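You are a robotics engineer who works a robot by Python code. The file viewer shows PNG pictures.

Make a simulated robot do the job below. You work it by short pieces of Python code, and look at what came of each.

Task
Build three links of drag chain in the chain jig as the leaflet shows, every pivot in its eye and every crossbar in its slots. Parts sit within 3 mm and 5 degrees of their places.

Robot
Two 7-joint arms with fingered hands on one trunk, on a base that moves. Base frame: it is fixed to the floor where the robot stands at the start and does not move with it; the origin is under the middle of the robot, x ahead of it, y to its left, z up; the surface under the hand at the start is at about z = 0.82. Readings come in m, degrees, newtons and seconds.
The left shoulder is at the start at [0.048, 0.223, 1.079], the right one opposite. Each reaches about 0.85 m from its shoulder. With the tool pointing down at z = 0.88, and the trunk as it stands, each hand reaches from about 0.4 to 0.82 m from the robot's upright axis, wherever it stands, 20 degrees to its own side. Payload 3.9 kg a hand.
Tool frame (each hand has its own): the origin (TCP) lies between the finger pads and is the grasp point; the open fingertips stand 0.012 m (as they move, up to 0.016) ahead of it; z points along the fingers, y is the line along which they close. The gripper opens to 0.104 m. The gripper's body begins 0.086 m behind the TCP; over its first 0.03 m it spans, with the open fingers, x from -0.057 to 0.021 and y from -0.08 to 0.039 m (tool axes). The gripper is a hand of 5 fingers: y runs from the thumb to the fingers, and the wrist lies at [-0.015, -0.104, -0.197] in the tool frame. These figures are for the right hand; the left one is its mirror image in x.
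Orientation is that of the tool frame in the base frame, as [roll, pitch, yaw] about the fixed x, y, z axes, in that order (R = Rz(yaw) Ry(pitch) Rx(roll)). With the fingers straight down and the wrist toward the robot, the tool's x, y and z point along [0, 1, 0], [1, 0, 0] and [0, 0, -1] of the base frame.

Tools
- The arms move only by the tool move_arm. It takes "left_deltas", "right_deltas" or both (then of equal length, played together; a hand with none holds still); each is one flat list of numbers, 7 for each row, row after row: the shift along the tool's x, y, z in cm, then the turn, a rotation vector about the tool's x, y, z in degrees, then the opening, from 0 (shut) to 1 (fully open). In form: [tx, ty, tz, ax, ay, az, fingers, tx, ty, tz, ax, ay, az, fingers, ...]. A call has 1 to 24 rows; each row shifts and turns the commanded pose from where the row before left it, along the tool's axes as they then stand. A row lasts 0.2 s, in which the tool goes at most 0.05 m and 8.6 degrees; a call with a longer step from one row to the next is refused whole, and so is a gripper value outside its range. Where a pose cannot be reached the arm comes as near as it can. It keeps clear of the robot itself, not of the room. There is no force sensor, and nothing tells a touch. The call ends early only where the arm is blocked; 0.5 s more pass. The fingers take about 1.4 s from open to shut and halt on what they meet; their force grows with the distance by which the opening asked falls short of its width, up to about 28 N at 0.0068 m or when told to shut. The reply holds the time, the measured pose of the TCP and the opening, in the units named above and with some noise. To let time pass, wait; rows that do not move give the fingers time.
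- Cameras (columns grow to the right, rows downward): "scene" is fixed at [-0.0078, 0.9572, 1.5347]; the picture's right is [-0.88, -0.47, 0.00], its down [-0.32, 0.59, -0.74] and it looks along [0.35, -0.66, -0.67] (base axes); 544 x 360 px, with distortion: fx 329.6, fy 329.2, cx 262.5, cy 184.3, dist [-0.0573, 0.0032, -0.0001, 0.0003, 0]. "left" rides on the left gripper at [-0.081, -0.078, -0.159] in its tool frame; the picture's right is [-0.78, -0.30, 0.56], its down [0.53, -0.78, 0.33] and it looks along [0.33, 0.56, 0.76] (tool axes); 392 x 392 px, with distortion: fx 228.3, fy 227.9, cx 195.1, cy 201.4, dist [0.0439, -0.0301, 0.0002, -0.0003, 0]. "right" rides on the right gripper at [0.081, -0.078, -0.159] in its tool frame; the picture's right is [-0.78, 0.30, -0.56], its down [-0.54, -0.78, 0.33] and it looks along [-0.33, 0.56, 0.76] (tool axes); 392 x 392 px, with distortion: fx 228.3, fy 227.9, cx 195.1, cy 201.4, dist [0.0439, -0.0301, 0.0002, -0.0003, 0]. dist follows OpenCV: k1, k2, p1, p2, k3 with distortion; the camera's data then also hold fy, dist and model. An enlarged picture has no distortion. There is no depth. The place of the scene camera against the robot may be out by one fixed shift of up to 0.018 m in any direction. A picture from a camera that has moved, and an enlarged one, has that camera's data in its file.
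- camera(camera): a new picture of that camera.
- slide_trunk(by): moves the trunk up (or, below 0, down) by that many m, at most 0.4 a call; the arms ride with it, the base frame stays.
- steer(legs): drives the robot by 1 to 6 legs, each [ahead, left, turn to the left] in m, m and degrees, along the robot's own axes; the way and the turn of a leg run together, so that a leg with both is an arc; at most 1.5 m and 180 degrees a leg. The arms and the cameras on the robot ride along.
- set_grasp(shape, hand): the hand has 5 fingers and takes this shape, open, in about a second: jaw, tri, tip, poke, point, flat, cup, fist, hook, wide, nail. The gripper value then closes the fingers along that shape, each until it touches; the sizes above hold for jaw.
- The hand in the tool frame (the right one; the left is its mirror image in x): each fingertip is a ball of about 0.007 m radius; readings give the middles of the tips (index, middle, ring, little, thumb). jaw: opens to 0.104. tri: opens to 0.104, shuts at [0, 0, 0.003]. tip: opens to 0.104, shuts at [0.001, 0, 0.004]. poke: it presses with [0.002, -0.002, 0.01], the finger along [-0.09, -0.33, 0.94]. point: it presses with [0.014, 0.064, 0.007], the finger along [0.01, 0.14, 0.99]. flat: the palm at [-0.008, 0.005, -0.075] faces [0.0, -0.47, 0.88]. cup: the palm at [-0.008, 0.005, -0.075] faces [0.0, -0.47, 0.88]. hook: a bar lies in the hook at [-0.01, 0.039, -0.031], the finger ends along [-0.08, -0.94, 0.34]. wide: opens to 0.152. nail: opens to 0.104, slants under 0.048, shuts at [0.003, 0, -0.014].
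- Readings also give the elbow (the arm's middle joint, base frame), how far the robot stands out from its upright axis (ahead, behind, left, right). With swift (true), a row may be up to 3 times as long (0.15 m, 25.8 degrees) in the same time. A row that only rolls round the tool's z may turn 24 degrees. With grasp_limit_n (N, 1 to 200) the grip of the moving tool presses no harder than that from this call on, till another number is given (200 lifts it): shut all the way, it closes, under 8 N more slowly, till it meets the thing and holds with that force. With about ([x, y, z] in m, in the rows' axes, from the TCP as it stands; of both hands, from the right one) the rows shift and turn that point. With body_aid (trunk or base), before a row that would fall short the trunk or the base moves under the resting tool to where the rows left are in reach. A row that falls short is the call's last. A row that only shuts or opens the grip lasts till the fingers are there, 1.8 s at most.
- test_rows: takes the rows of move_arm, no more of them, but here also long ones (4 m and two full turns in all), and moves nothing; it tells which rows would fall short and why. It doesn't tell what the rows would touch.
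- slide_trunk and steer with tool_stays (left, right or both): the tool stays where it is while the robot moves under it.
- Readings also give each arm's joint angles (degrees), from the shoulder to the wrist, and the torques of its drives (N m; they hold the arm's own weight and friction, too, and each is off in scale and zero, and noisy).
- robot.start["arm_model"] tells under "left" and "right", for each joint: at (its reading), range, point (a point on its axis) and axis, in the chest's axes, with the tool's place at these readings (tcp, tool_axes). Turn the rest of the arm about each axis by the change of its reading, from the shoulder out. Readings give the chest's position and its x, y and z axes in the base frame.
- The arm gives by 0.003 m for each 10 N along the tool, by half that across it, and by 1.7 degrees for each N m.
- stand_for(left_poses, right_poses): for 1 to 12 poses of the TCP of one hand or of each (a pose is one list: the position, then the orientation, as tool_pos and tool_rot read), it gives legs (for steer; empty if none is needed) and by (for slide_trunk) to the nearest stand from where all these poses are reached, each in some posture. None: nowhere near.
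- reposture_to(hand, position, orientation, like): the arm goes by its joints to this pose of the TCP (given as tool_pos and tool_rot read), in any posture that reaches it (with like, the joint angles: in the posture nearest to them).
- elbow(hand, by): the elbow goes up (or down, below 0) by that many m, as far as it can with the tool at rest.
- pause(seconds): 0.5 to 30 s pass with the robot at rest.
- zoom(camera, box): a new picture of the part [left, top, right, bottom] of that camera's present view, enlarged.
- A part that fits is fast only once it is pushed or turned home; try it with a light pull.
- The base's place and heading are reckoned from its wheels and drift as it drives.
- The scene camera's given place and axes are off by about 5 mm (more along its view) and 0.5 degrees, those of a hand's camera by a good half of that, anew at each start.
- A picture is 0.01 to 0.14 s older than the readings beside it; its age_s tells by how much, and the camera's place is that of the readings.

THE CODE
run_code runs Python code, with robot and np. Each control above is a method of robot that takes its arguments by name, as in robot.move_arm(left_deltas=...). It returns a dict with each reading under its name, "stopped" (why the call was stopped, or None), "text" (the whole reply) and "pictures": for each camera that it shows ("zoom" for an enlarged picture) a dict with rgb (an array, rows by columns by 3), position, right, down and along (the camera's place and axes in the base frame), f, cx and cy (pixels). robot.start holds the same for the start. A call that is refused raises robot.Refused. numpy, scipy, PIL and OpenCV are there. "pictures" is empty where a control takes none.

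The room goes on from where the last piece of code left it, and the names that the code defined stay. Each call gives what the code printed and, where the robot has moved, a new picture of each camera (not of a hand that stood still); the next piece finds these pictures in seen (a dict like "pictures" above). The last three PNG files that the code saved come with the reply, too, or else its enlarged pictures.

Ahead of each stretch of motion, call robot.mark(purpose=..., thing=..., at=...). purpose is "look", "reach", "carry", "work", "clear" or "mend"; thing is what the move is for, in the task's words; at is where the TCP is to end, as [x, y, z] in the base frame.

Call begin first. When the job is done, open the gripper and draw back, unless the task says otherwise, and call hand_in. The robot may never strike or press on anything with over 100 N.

Request:
begin()

```text
The code runs in /workdir/runs/start0.
t: 0.0
left_tool_pos: [0.4135, 0.4152, 1.0711]
left_tool_rot: [-180.0, 0.1, 90.1]
left_finger_gap: 0.1037
left_shape: jaw
left_fingertips: [[-0.0061, 0.0576, 0.002], [0.0108, 0.059, 0.0033], [0.0282, 0.0607, -0.0003], [0.0429, 0.0572, -0.0195], [-0.0001, -0.059, 0.002]]
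left_joint angles: [64.6, 74.5, -10.4, 112.9, 80.3, -105.0, 25.7]
left_joint torques: [7.92, 5.88, 5.14, -0.21, -0.36, 0.65, 0.0]
left_elbow: [0.1362, 0.5353, 1.0468]
right_tool_pos: [0.4358, -0.0241, 1.0426]
right_tool_rot: [-179.8, 0.0, 89.8]
right_finger_gap: 0.1034
right_shape: jaw
right_fingertips: [[0.0067, 0.0579, 0.0036], [-0.0113, 0.0584, 0.0038], [-0.0286, 0.0588, -0.0001], [-0.0429, 0.0571, -0.0186], [-0.0011, -0.0588, 0.0019]]
right_joint angles: [112.6, 23.3, -74.1, 115.0, -105.8, 104.2, -93.0]
right_joint torques: [14.11, 2.1, 5.1, -0.98, -0.72, 0.1, 0.34]
right_elbow: [0.3422, -0.3341, 1.1645]
trunk travel left (down, up): [-0.2, 0.191]
robot x, y, heading: [0.002, 0.002, -0.1]
stands out: [0.512, 0.415, 0.613, 0.399]
chest position: [0.0103, 0.0003, 1.0837]
chest axes: [[0.9912, -0.0002, -0.1324], [0.0, 1.0, -0.0017], [0.1324, 0.0017, 0.9912]]
at 0 s; pictures: scene, right, left
```

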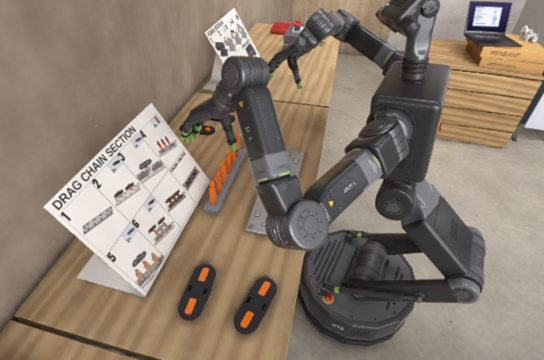

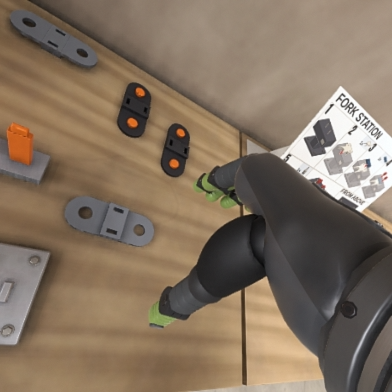

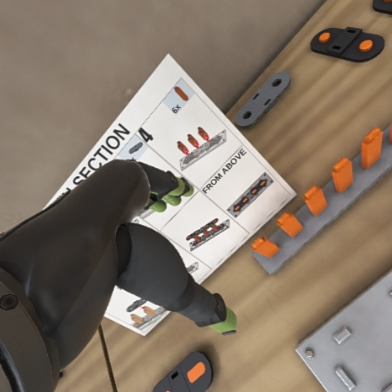

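```python
from PIL import Image
import cv2, json
def sv(p,name):
    Image.fromarray(p['rgb']).save(name)
r=robot.zoom(camera='scene',box=[35,95,215,305]); p=r['pictures']['zoom']; print({k:v for k,v in p.items() if k!='rgb'}, p['rgb'].shape); sv(p,'a.png')
r=robot.zoom(camera='scene',box=[50,160,150,260]); sv(r['pictures']['zoom'],'b.png')
r=robot.zoom(camera='scene',box=[115,110,215,230]); sv(r['pictures']['zoom'],'c.png')
print(robot.start.keys())
print(robot.start['arm_model'])
```

```text
{'position': array([-0.0078,  0.9572,  1.5347]), 'right': array([-0.8814, -0.4723,  0.    ]), 'down': array([-0.3158,  0.5894, -0.7436]), 'along': array([ 0.3512, -0.6554, -0.6686]), 'f': 542.2, 'cx': 494.9, 'cy': 151.9, 'age_s': 0.105} (358, 544, 3)
dict_keys(['stopped', 'text', 't', 'left_tool_pos', 'left_tool_rot', 'left_finger_gap', 'left_shape', 'left_fingertips', 'left_joint angles', 'left_joint torques', 'left_elbow', 'right_tool_pos', 'right_tool_rot', 'right_finger_gap', 'right_shape', 'right_fingertips', 'right_joint angles', 'right_joint torques', 'right_elbow', 'trunk travel left (down, up)', 'robot x, y, heading', 'stands out', 'chest position', 'chest axes', 'pictures', 'arm_model'])
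{'left': {'at': [64.64, 74.53, -10.37, 112.85, 80.26, -104.99, 25.66], 'range': [[-66.0, 170.0], [-23.0, 147.0], [-147.0, 147.0], [2.0, 144.0], [-164.0, 164.0], [-115.0, 115.0], [-172.0, 172.0]], 'point': [[0.0386, 0.1517, 0.0008], [0.0386, 0.2212, 0.0009], [0.0623, 0.316, -0.0102], [0.1291, 0.5361, -0.0196], [0.1804, 0.5128, 0.0615], [0.2706, 0.4265, 0.2249], [0.3092, 0.4266, 0.1858]], 'axis': [[0.0002, -1.0, -0.0017], [0.4273, -0.0014, 0.9041], [-0.241, -0.964, 0.1124], [0.7802, -0.2613, -0.5683], [-0.4383, 0.4198, -0.7948], [-0.3079, -0.9009, -0.306], [-0.7024, -0.0018, 0.7118]], 'slides': [False, False, False, False, False, False, False], 'tcp': [0.4003, 0.4119, 0.0433], 'tool_axes': [[-0.0004, 1.0, 0.0021], [0.9912, 0.0002, 0.1326], [0.1326, 0.0021, -0.9912]]}, 'right': {'at': [112.57, 23.27, -74.14, 115.01, -105.8, 104.23, -92.96], 'range': [[-66.0, 170.0], [-23.0, 147.0], [-147.0, 147.0], [2.0, 144.0], [-164.0, 164.0], [-115.0, 115.0], [-172.0, 172.0]], 'point': [[0.0387, -0.1554, 0.0002], [0.0387, -0.2249, 0.0001], [0.1221, -0.2637, 0.0348], [0.3214, -0.3368, 0.1237], [0.3257, -0.2428, 0.1542], [0.2977, -0.0439, 0.198], [0.3363, -0.0438, 0.1588]], 'axis': [[0.0002, -1.0, -0.0017], [0.3849, 0.0016, -0.923], [0.848, -0.3954, 0.3529], [-0.4698, -0.2526, 0.8459], [-0.1362, 0.9675, 0.2132], [-0.7113, 0.0543, -0.7008], [0.7019, 0.0016, -0.7122]], 'slides': [False, False, False, False, False, False, False], 'tcp': [0.4272, -0.0284, 0.0163], 'tool_axes': [[0.0007, 1.0, 0.003], [0.9913, -0.0011, 0.1319], [0.1319, 0.0029, -0.9913]]}}
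at 0 s; pictures: a.png, b.png, c.png
```

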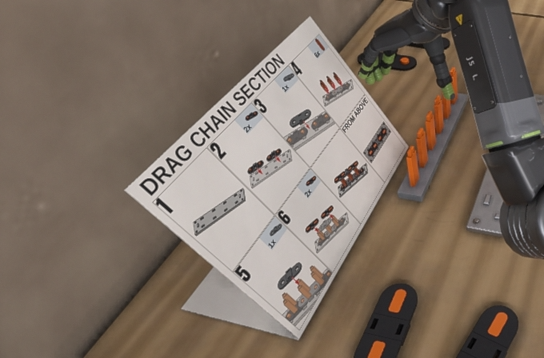

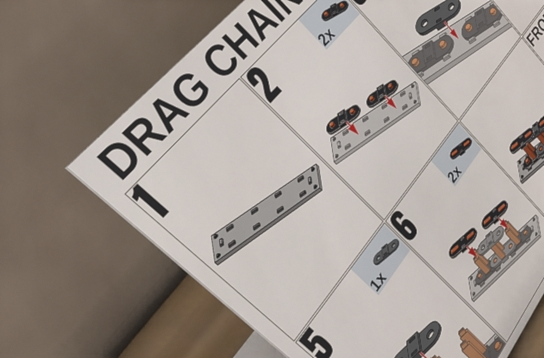

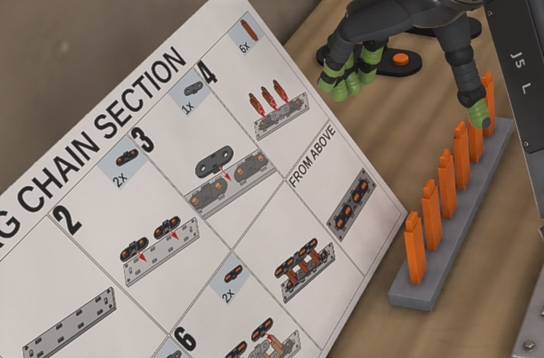

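```python
def zm(cam,box,name=None,up=1):
    r=robot.zoom(camera=cam,box=list(box)); p=r['pictures']['zoom']
    if name:
        im=Image.fromarray(p['rgb'])
        if up!=1: im=im.resize((int(im.width*up),int(im.height*up)),Image.LANCZOS)
        im.save(name)
    return p
zm('scene',[105,145,175,200],'a.png',2)
zm('scene',[120,195,190,255],'b.png',2)
zm('scene',[110,235,180,290],'c.png',2)
```

```text
at 0 s; pictures: a.png, b.png, c.png
```

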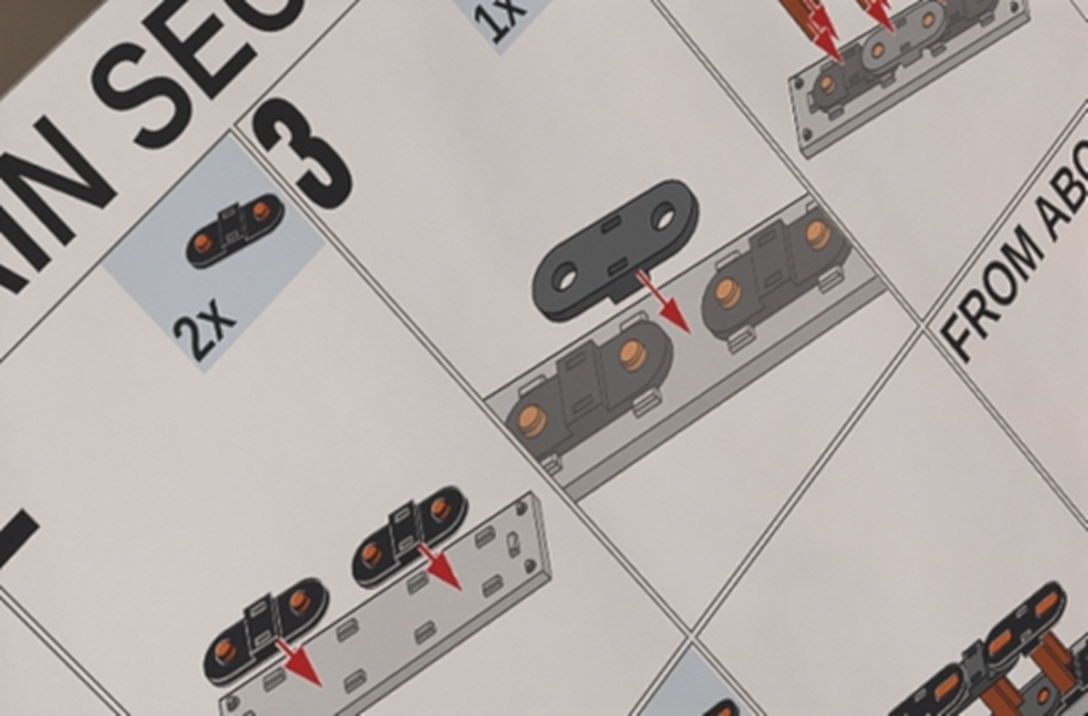

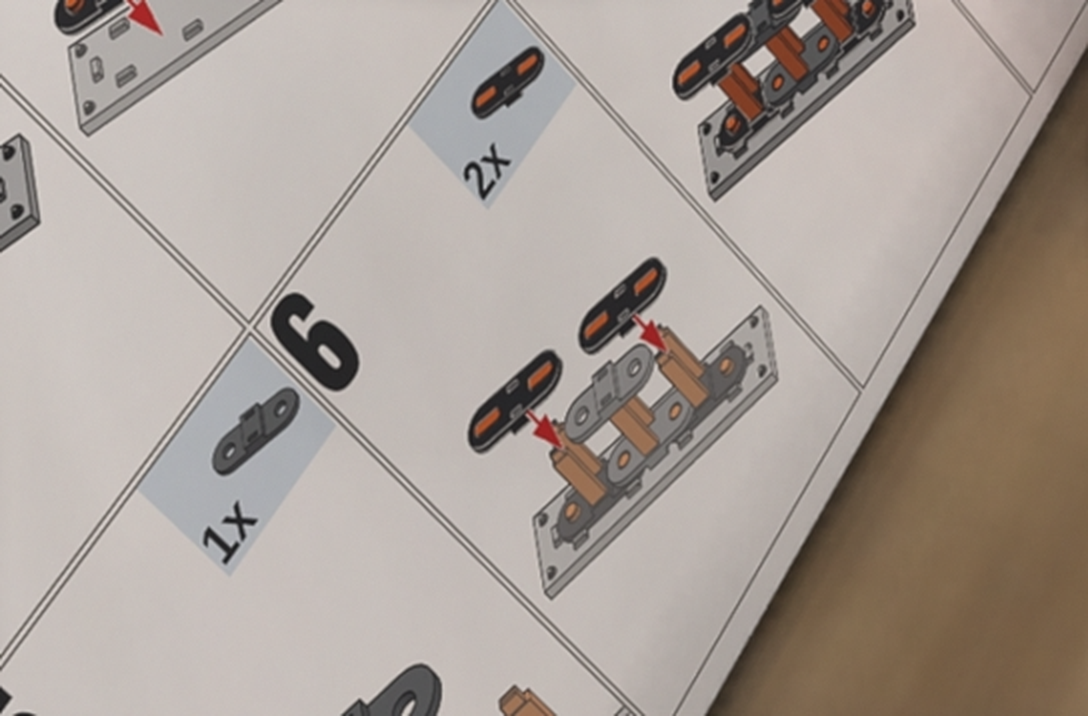

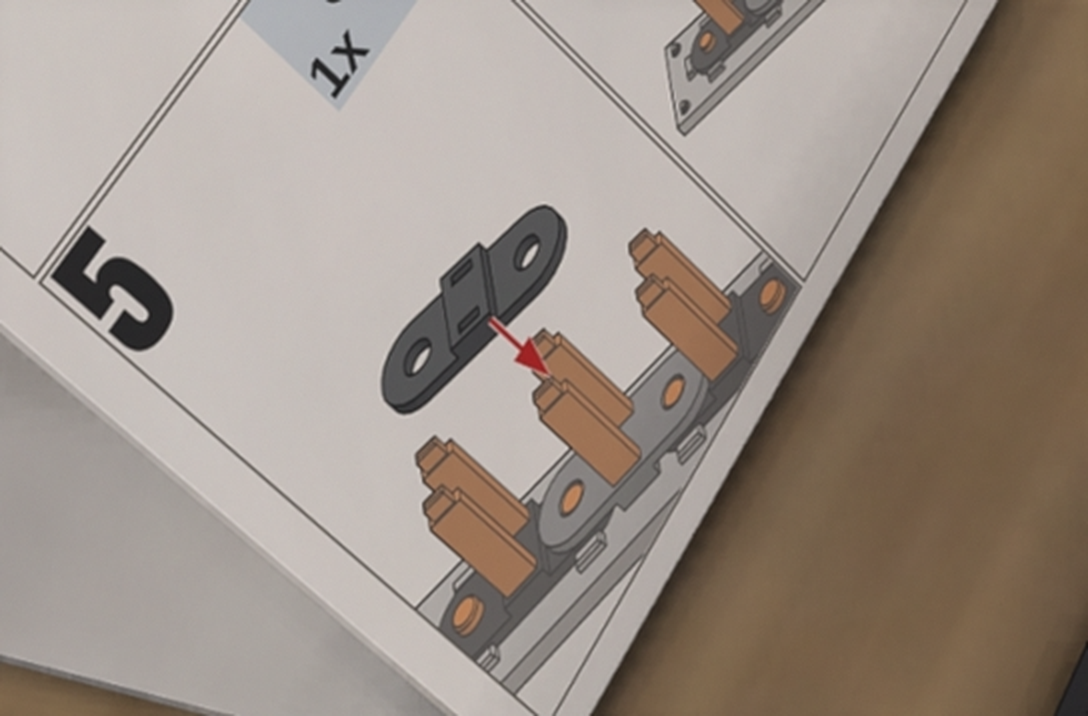

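```python
zm('left',[165,115,240,190],'a.png',2)
zm('left',[215,160,290,235],'b.png',2)
zm('left',[170,195,245,270],'c.png',2)
```

```text
at 0 s; pictures: a.png, b.png, c.png
```

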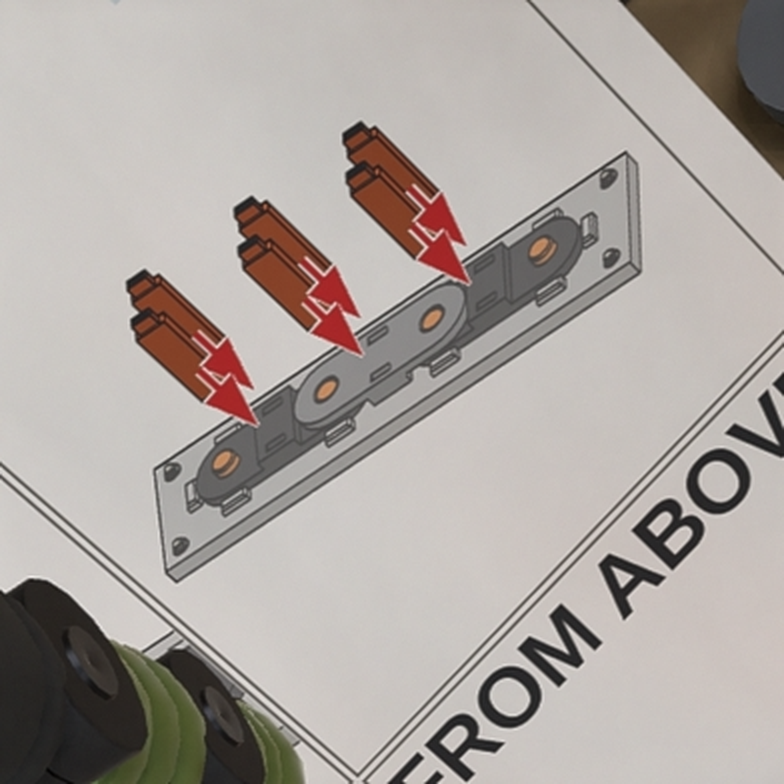

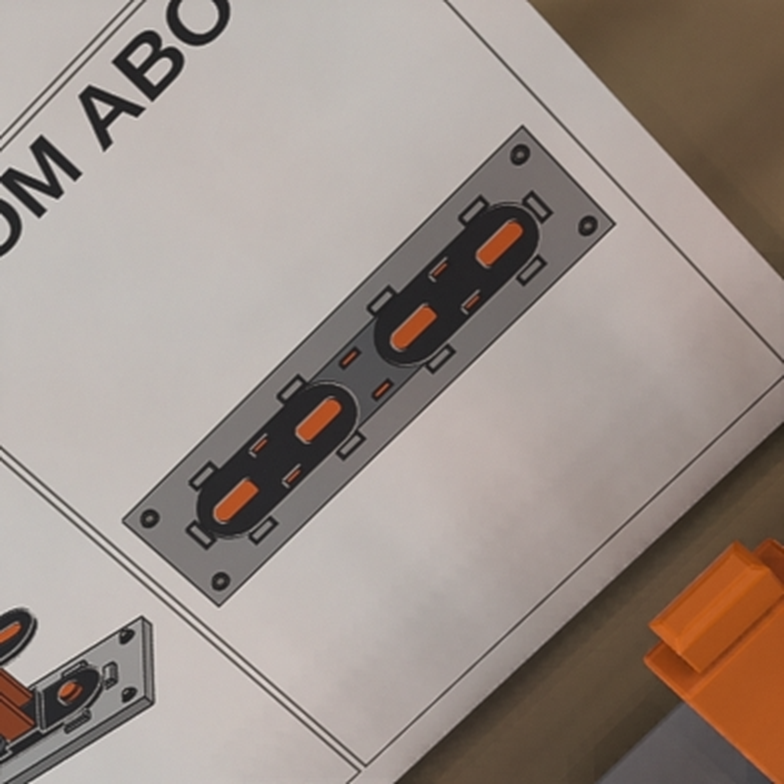

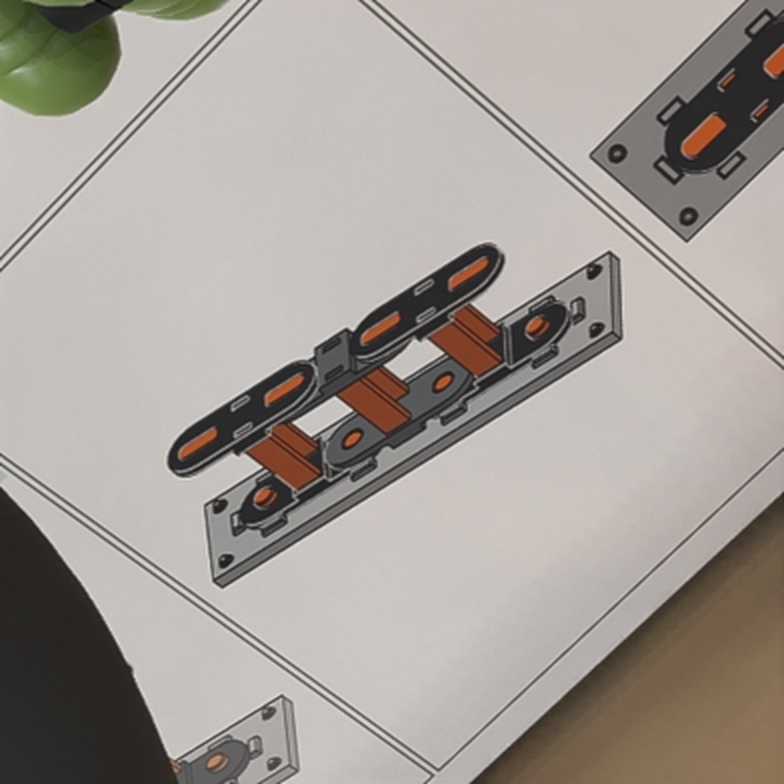

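```python
Z={}
Z['r1']=zm('right',[105,70,205,185],'a.png',2)
Z['r2']=zm('right',[55,170,165,270],'b.png',2)
Z['r3']=zm('right',[0,0,105,90],'c.png',2)
for k in Z: print(k,{a:b for a,b in Z[k].items() if a!='rgb'})
for k,v in robot.start['pictures'].items(): print(k,{a:b for a,b in v.items() if a!='rgb'})
```

```text
r1 {'position': array([0.3577, 0.0548, 1.2008]), 'right': array([ 0.295 , -0.7769,  0.5562]), 'down': array([-0.7787, -0.5328, -0.3313]), 'along': array([ 0.5537, -0.3354, -0.7622]), 'f': 785.4, 'cx': 332.9, 'cy': 448.1, 'age_s': 0.052}
r2 {'position': array([0.3577, 0.0548, 1.2008]), 'right': array([ 0.295 , -0.7769,  0.5562]), 'down': array([-0.7787, -0.5328, -0.3313]), 'along': array([ 0.5537, -0.3354, -0.7622]), 'f': 826.0, 'cx': 500.3, 'cy': 129.0, 'age_s': 0.052}
r3 {'position': array([0.3577, 0.0548, 1.2008]), 'right': array([ 0.295 , -0.7769,  0.5562]), 'down': array([-0.7787, -0.5328, -0.3313]), 'along': array([ 0.5537, -0.3354, -0.7622]), 'f': 837.7, 'cx': 717.2, 'cy': 749.5, 'age_s': 0.052}
scene {'position': array([-0.0078,  0.9572,  1.5347]), 'right': array([-0.8814, -0.4723,  0.    ]), 'down': array([-0.3158,  0.5894, -0.7436]), 'along': array([ 0.3512, -0.6554, -0.6686]), 'f': 329.6, 'cx': 262.5, 'cy': 184.3, 'fy': 329.2, 'dist': array([-0.0573,  0.0032, -0.0001,  0.0003,  0.    ]), 'model': 'radial', 'age_s': 0.105}
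right {'position': array([0.3577, 0.0548, 1.2008]), 'right': array([ 0.295 , -0.7769,  0.5562]), 'down': array([-0.7787, -0.5328, -0.3313]), 'along': array([ 0.5537, -0.3354, -0.7622]), 'f': 228.3, 'cx': 195.1, 'cy': 201.4, 'fy': 227.9, 'dist': array([ 0.0439, -0.0301,  0.0002, -0.0003,  0.    ]), 'model': 'radial', 'age_s': 0.052}
left {'position': array([0.3353, 0.3336, 1.2293]), 'right': array([-0.2971, -0.7766, -0.5557]), 'down': array([-0.7769,  0.535 , -0.3322]), 'along': array([ 0.5552,  0.3329, -0.7621]), 'f': 228.3, 'cx': 195.1, 'cy': 201.4, 'fy': 227.9, 'dist': array([ 0.0439, -0.0301,  0.0002, -0.0003,  0.    ]), 'model': 'radial', 'age_s': 0.03}
at 0 s; pictures: a.png, b.png, c.png
```

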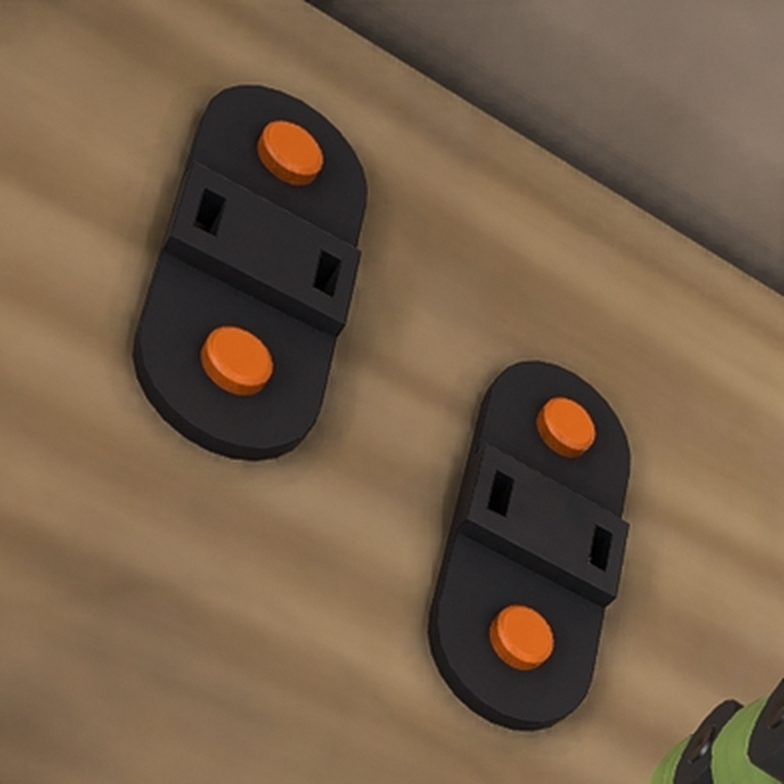

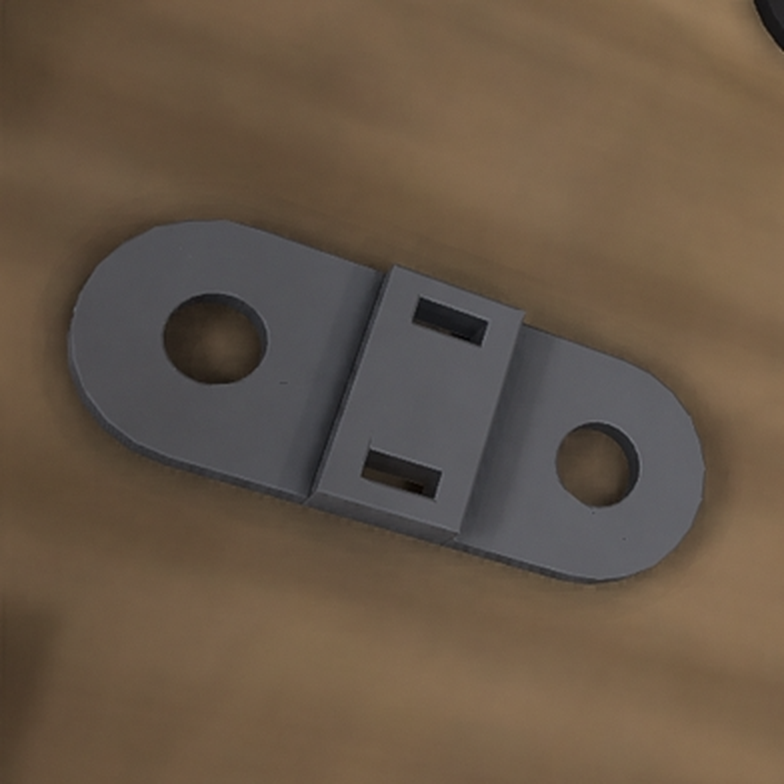

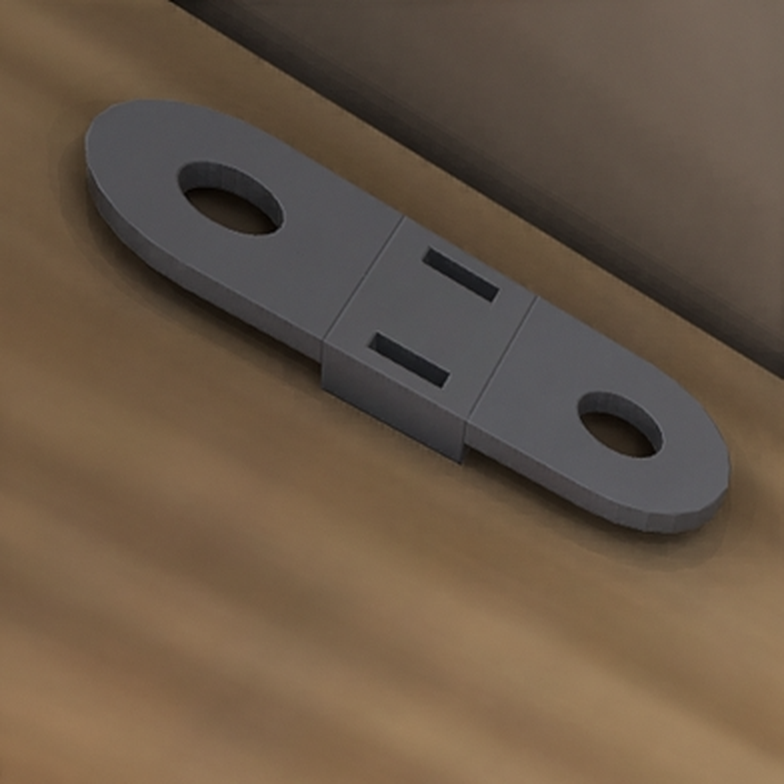

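```python
Z['l1']=zm('left',[240,120,392,280],'a.png',2)
Z['l2']=zm('left',[280,270,392,392],'b.png',2)
Z['s1']=zm('scene',[165,255,290,345],'c.png',2)
for k in ['l1','l2','s1']: print(k,{a:b for a,b in Z[k].items() if a!='rgb'})
```

```text
l1 {'position': array([0.3353, 0.3336, 1.2293]), 'right': array([-0.2971, -0.7766, -0.5557]), 'down': array([-0.7769,  0.535 , -0.3322]), 'along': array([ 0.5552,  0.3329, -0.7621]), 'f': 561.7, 'cx': -97.8, 'cy': 199.3, 'age_s': 0.03}
l2 {'position': array([0.3353, 0.3336, 1.2293]), 'right': array([-0.2971, -0.7766, -0.5557]), 'down': array([-0.7769,  0.535 , -0.3322]), 'along': array([ 0.5552,  0.3329, -0.7621]), 'f': 726.6, 'cx': -250.6, 'cy': -215.5, 'age_s': 0.03}
s1 {'position': array([-0.0078,  0.9572,  1.5347]), 'right': array([-0.8814, -0.4723,  0.    ]), 'down': array([-0.3158,  0.5894, -0.7436]), 'along': array([ 0.3512, -0.6554, -0.6686]), 'f': 1268.7, 'cx': 409.7, 'cy': -273.3, 'age_s': 0.105}
at 0 s; pictures: a.png, b.png, c.png
```

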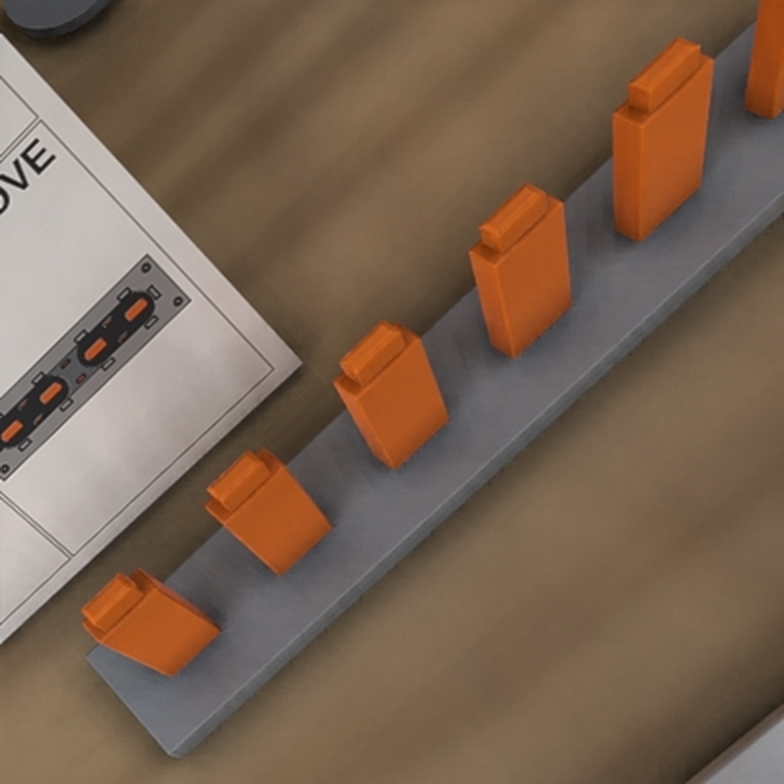

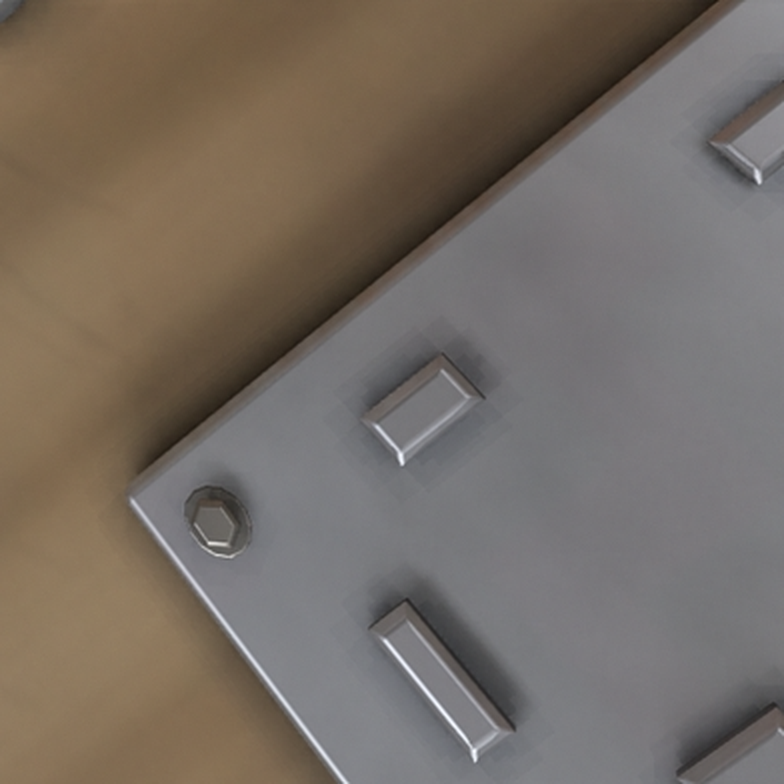

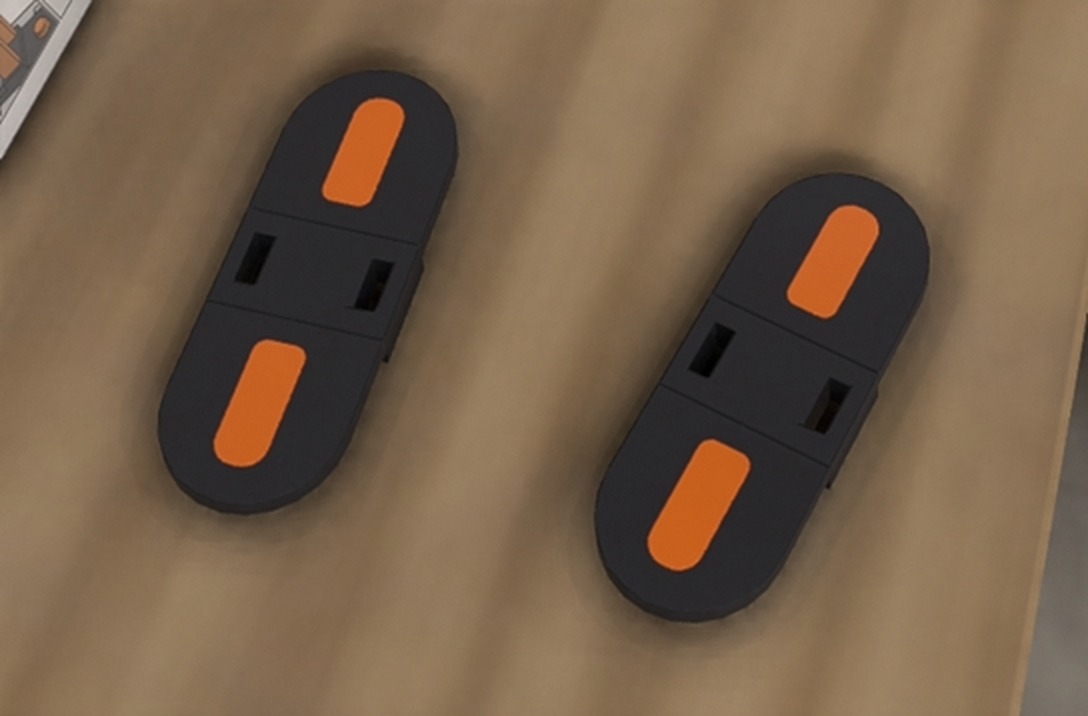

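```python
from scipy.spatial.transform import Rotation as Rot
from scipy.optimize import least_squares
np.set_printoptions(precision=4,suppress=True,linewidth=160)
def camR(p):
    M=np.array([p['right'],p['down'],p['along']],float).T
    U,_,Vt=np.linalg.svd(M); return U@Vt
def Kd(p):
    K=np.array([[p['f'],0,p['cx']],[0,p.get('fy',p['f']),p['cy']],[0,0,1.]])
    d=np.array(p['dist'],float) if 'dist' in p else np.zeros(5)
    return K,d
def proj(p,P):
    P=np.asarray(P,float); sh=P.shape[:-1]
    Q=(P.reshape(-1,3)-p['position'])@camR(p)
    x=Q[:,0]/Q[:,2]; y=Q[:,1]/Q[:,2]
    K,d=Kd(p)
    r2=x*x+y*y; k=1+d[0]*r2+d[1]*r2*r2+d[4]*r2**3
    xd=x*k+2*d[2]*x*y+d[3]*(r2+2*x*x); yd=y*k+d[2]*(r2+2*y*y)+2*d[3]*x*y
    uv=np.stack([K[0,0]*xd+K[0,2],K[1,1]*yd+K[1,2]],1)
    uv[(Q[:,2]<=0)|((r2>2.0)&('dist' in p))]=-1e4
    return uv.reshape(sh+(2,))
def ray(p,uv):
    K,d=Kd(p)
    n=cv2.undistortPoints(np.array(uv,float).reshape(-1,1,2),K,d).reshape(-1,2)
    v=np.c_[n,np.ones(len(n))]@camR(p).T
    return v/np.linalg.norm(v,axis=1,keepdims=True)
def onz(p,uv,z):
    v=ray(p,uv); t=(z-p['position'][2])/v[:,2]
    return (p['position']+v*t[:,None]).squeeze()
def tri(obs):
    A=np.zeros((3,3));b=np.zeros(3)
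    for p,uv in obs:
        v=ray(p,uv)[0]; M=np.eye(3)-np.outer(v,v); A+=M; b+=M@p['position']
    X=np.linalg.solve(A,b)
    return X,[float(np.linalg.norm(np.cross(X-p['position'],ray(p,uv)[0]))) for p,uv in obs]
def ortho(p,z,x0,x1,y0,y1,res):
    xs=np.arange(x1,x0,-res); ys=np.arange(y1,y0,-res)
    X,Y=np.meshgrid(xs,ys,indexing='ij')
    uv=proj(p,np.stack([X,Y,np.full_like(X,z)],-1)).astype(np.float32)
    return cv2.remap(p['rgb'],uv[...,0],uv[...,1],cv2.INTER_CUBIC)
def grid(im,x1,y1,res,step=0.1):
    im=im.copy(); H,W=im.shape[:2]
    for x in np.arange(np.floor(x1/step)*step,x1-H*res,-step):
        r=int(round((x1-x)/res)); cv2.line(im,(0,r),(W,r),(0,255,255),1); cv2.putText(im,'%.2f'%x,(2,r-2),0,0.4,(0,255,255))
    for y in np.arange(np.floor(y1/step)*step,y1-W*res,-step):
        c=int(round((y1-y)/res)); cv2.line(im,(c,0),(c,H),(0,255,255),1); cv2.putText(im,'%.2f'%y,(c+2,12),0,0.4,(0,255,255))
    return im
S=robot.start['pictures']
for n,k in zip('abc',['scene','left','right']):
    Image.fromarray(grid(ortho(S[k],0.82,0.2,0.9,-0.4,0.9,0.001),0.9,0.9,0.001)).save(n+'.png')
```

```text
at 0 s; pictures: a.png, b.png, c.png
```

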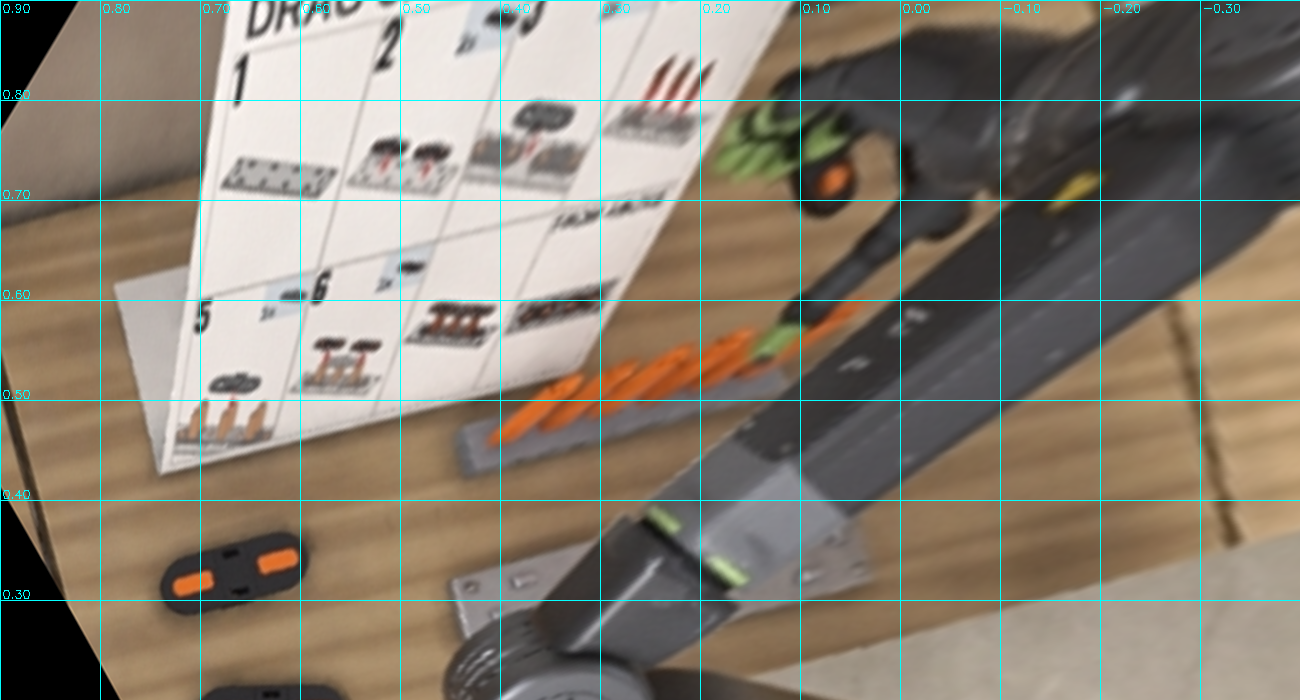

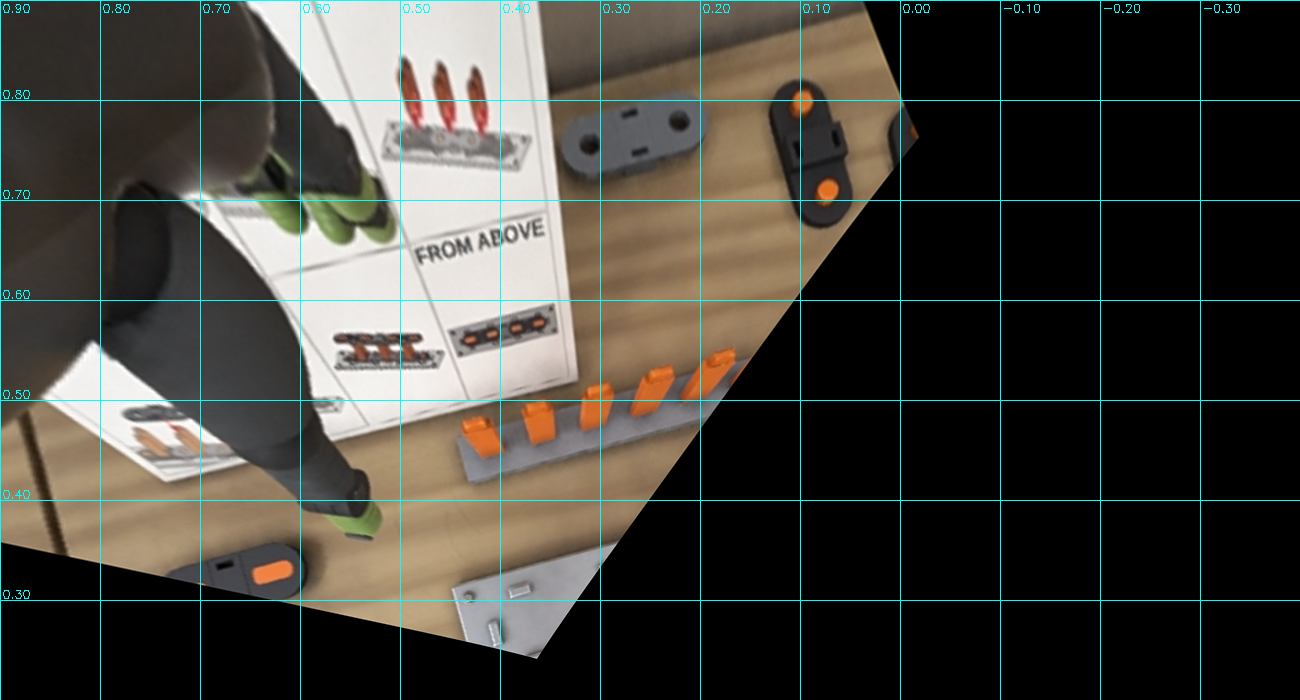

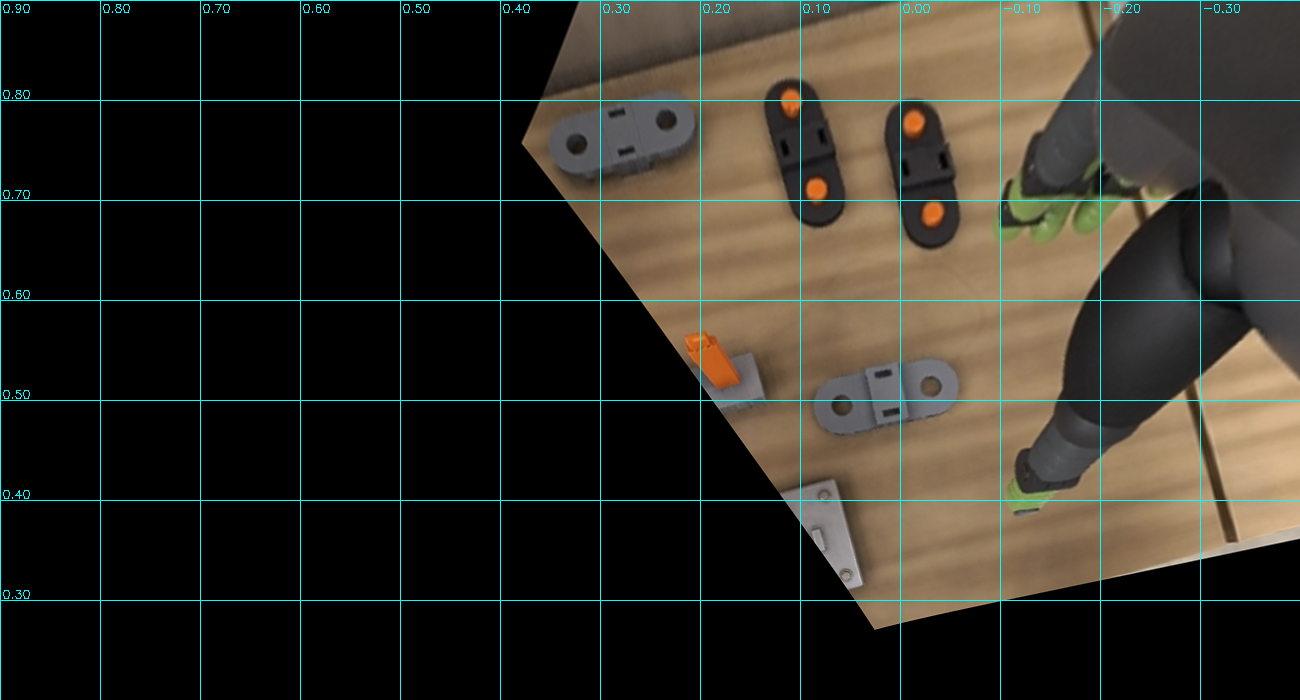

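```python
r=robot.camera(camera='right'); print(r.keys()); print(r['text'])
rs=[robot.camera(camera='right') for i in range(10)]
for r in rs: print(r.get('t'),r.get('right_tool_pos'),r.get('right_tool_rot'),r['pictures']['right']['position'],r['pictures']['right']['along'],r['pictures']['right']['right'])
```

```text
dict_keys(['stopped', 'text', 'taken', 'pictures'])
taken
None None None [0.3577 0.0548 1.2008] [ 0.5537 -0.3354 -0.7622] [ 0.295  -0.7769  0.5562]
None None None [0.3577 0.0548 1.2008] [ 0.5537 -0.3354 -0.7622] [ 0.295  -0.7769  0.5562]
None None None [0.3577 0.0548 1.2008] [ 0.5537 -0.3354 -0.7622] [ 0.295  -0.7769  0.5562]
None None None [0.3577 0.0548 1.2008] [ 0.5537 -0.3354 -0.7622] [ 0.295  -0.7769  0.5562]
None None None [0.3577 0.0548 1.2008] [ 0.5537 -0.3354 -0.7622] [ 0.295  -0.7769  0.5562]
None None None [0.3577 0.0548 1.2008] [ 0.5537 -0.3354 -0.7622] [ 0.295  -0.7769  0.5562]
None None None [0.3577 0.0548 1.2008] [ 0.5537 -0.3354 -0.7622] [ 0.295  -0.7769  0.5562]
None None None [0.3577 0.0548 1.2008] [ 0.5537 -0.3354 -0.7622] [ 0.295  -0.7769  0.5562]
None None None [0.3577 0.0548 1.2008] [ 0.5537 -0.3354 -0.7622] [ 0.295  -0.7769  0.5562]
None None None [0.3577 0.0548 1.2008] [ 0.5537 -0.3354 -0.7622] [ 0.295  -0.7769  0.5562]
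at 0 s; pictures: none, as the robot has not moved
```

```python
CUR={k:S[k] for k in S}
def look(cam,P,rad,name=None,up=2,minpx=None):
    p=CUR[cam]; P=np.asarray(P,float)
    uv=proj(p,P); d=(P-p['position'])@p['along']
    h=rad/d*p['f']*np.sqrt(1+(np.linalg.norm(uv-[p['cx'],p['cy']])/p['f'])**2)
    H,W=p['rgb'].shape[:2]
    hx=h; hy=h
    b=[max(0,uv[0]-hx),max(0,uv[1]-hy),min(W,uv[0]+hx),min(H,uv[1]+hy)]
    return zm(cam,[int(round(x)) for x in b],name,up)
def Rz(a): 
    a=np.radians(a); return np.array([[np.cos(a),-np.sin(a),0],[np.sin(a),np.cos(a),0],[0,0,1]])
def rect(p,O,ax,ay,w,h,res,step=0.01,lab=True):
    # picture of the plane through O; ax to the right, ay up
    us=np.arange(-w/2,w/2,res); vs=np.arange(h/2,-h/2,-res)
    U,V=np.meshgrid(us,vs)
    P=np.asarray(O)+U[...,None]*np.asarray(ax)+V[...,None]*np.asarray(ay)
    uv=proj(p,P).astype(np.float32)
    im=cv2.remap(p['rgb'],uv[...,0],uv[...,1],cv2.INTER_CUBIC)
    im=(255*(im/255.)**0.7).astype(np.uint8)
    if step:
        for u in np.arange(-np.floor(w/2/step)*step,w/2,step):
            for v in np.arange(-np.floor(h/2/step)*step,h/2,step):
                c=(int(round((u+w/2)/res)),int(round((h/2-v)/res)))
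                cv2.drawMarker(im,c,(0,255,255) if abs(u)>1e-6 and abs(v)>1e-6 else (0,255,0),cv2.MARKER_CROSS,5,1)
    return im
Z0={}
Z0['G2']=[look('right',[0.503,0.014,0.83],0.085)]
Z0['G1']=[look('right',[0.75,0.27,0.836],0.085),look('left',[0.75,0.27,0.836],0.085)]
Z0['B1']=[look('right',[0.74,0.10,0.836],0.085),look('left',[0.74,0.10,0.836],0.085)]
Z0['B2']=[look('right',[0.715,-0.02,0.836],0.085)]
Z0['T1']=[look('scene',[0.32,0.665,0.836],0.095),look('left',[0.33,0.63,0.836],0.06)]
Z0['T2']=[look('scene',[0.185,0.635,0.836],0.095)]
ex=Rz(14)@[0,-1,0]; ey=Rz(14)@[1,0,0]
a=rect(Z0['G2'][0],[0.500,0.015,0.828],ex,ey,0.17,0.08,0.00015)
b=rect(Z0['G2'][0],[0.500,0.015,0.836],ex,ey,0.17,0.08,0.00015)
Image.fromarray(np.vstack([a,b])).save('a.png')
a=rect(Z0['G1'][0],[0.75,0.27,0.836],ex,ey,0.17,0.08,0.00015)
b=rect(Z0['G1'][1],[0.75,0.27,0.836],ex,ey,0.17,0.08,0.00015)
Image.fromarray(np.vstack([a,b])).save('b.png')
a=rect(Z0['B1'][0],[0.74,0.10,0.836],ey,-ex,0.17,0.08,0.00015)
b=rect(Z0['B1'][1],[0.74,0.10,0.836],ey,-ex,0.17,0.08,0.00015)
Image.fromarray(np.vstack([a,b])).save('c.png')
```

```text
at 0 s; pictures: a.png, b.png, c.png
```

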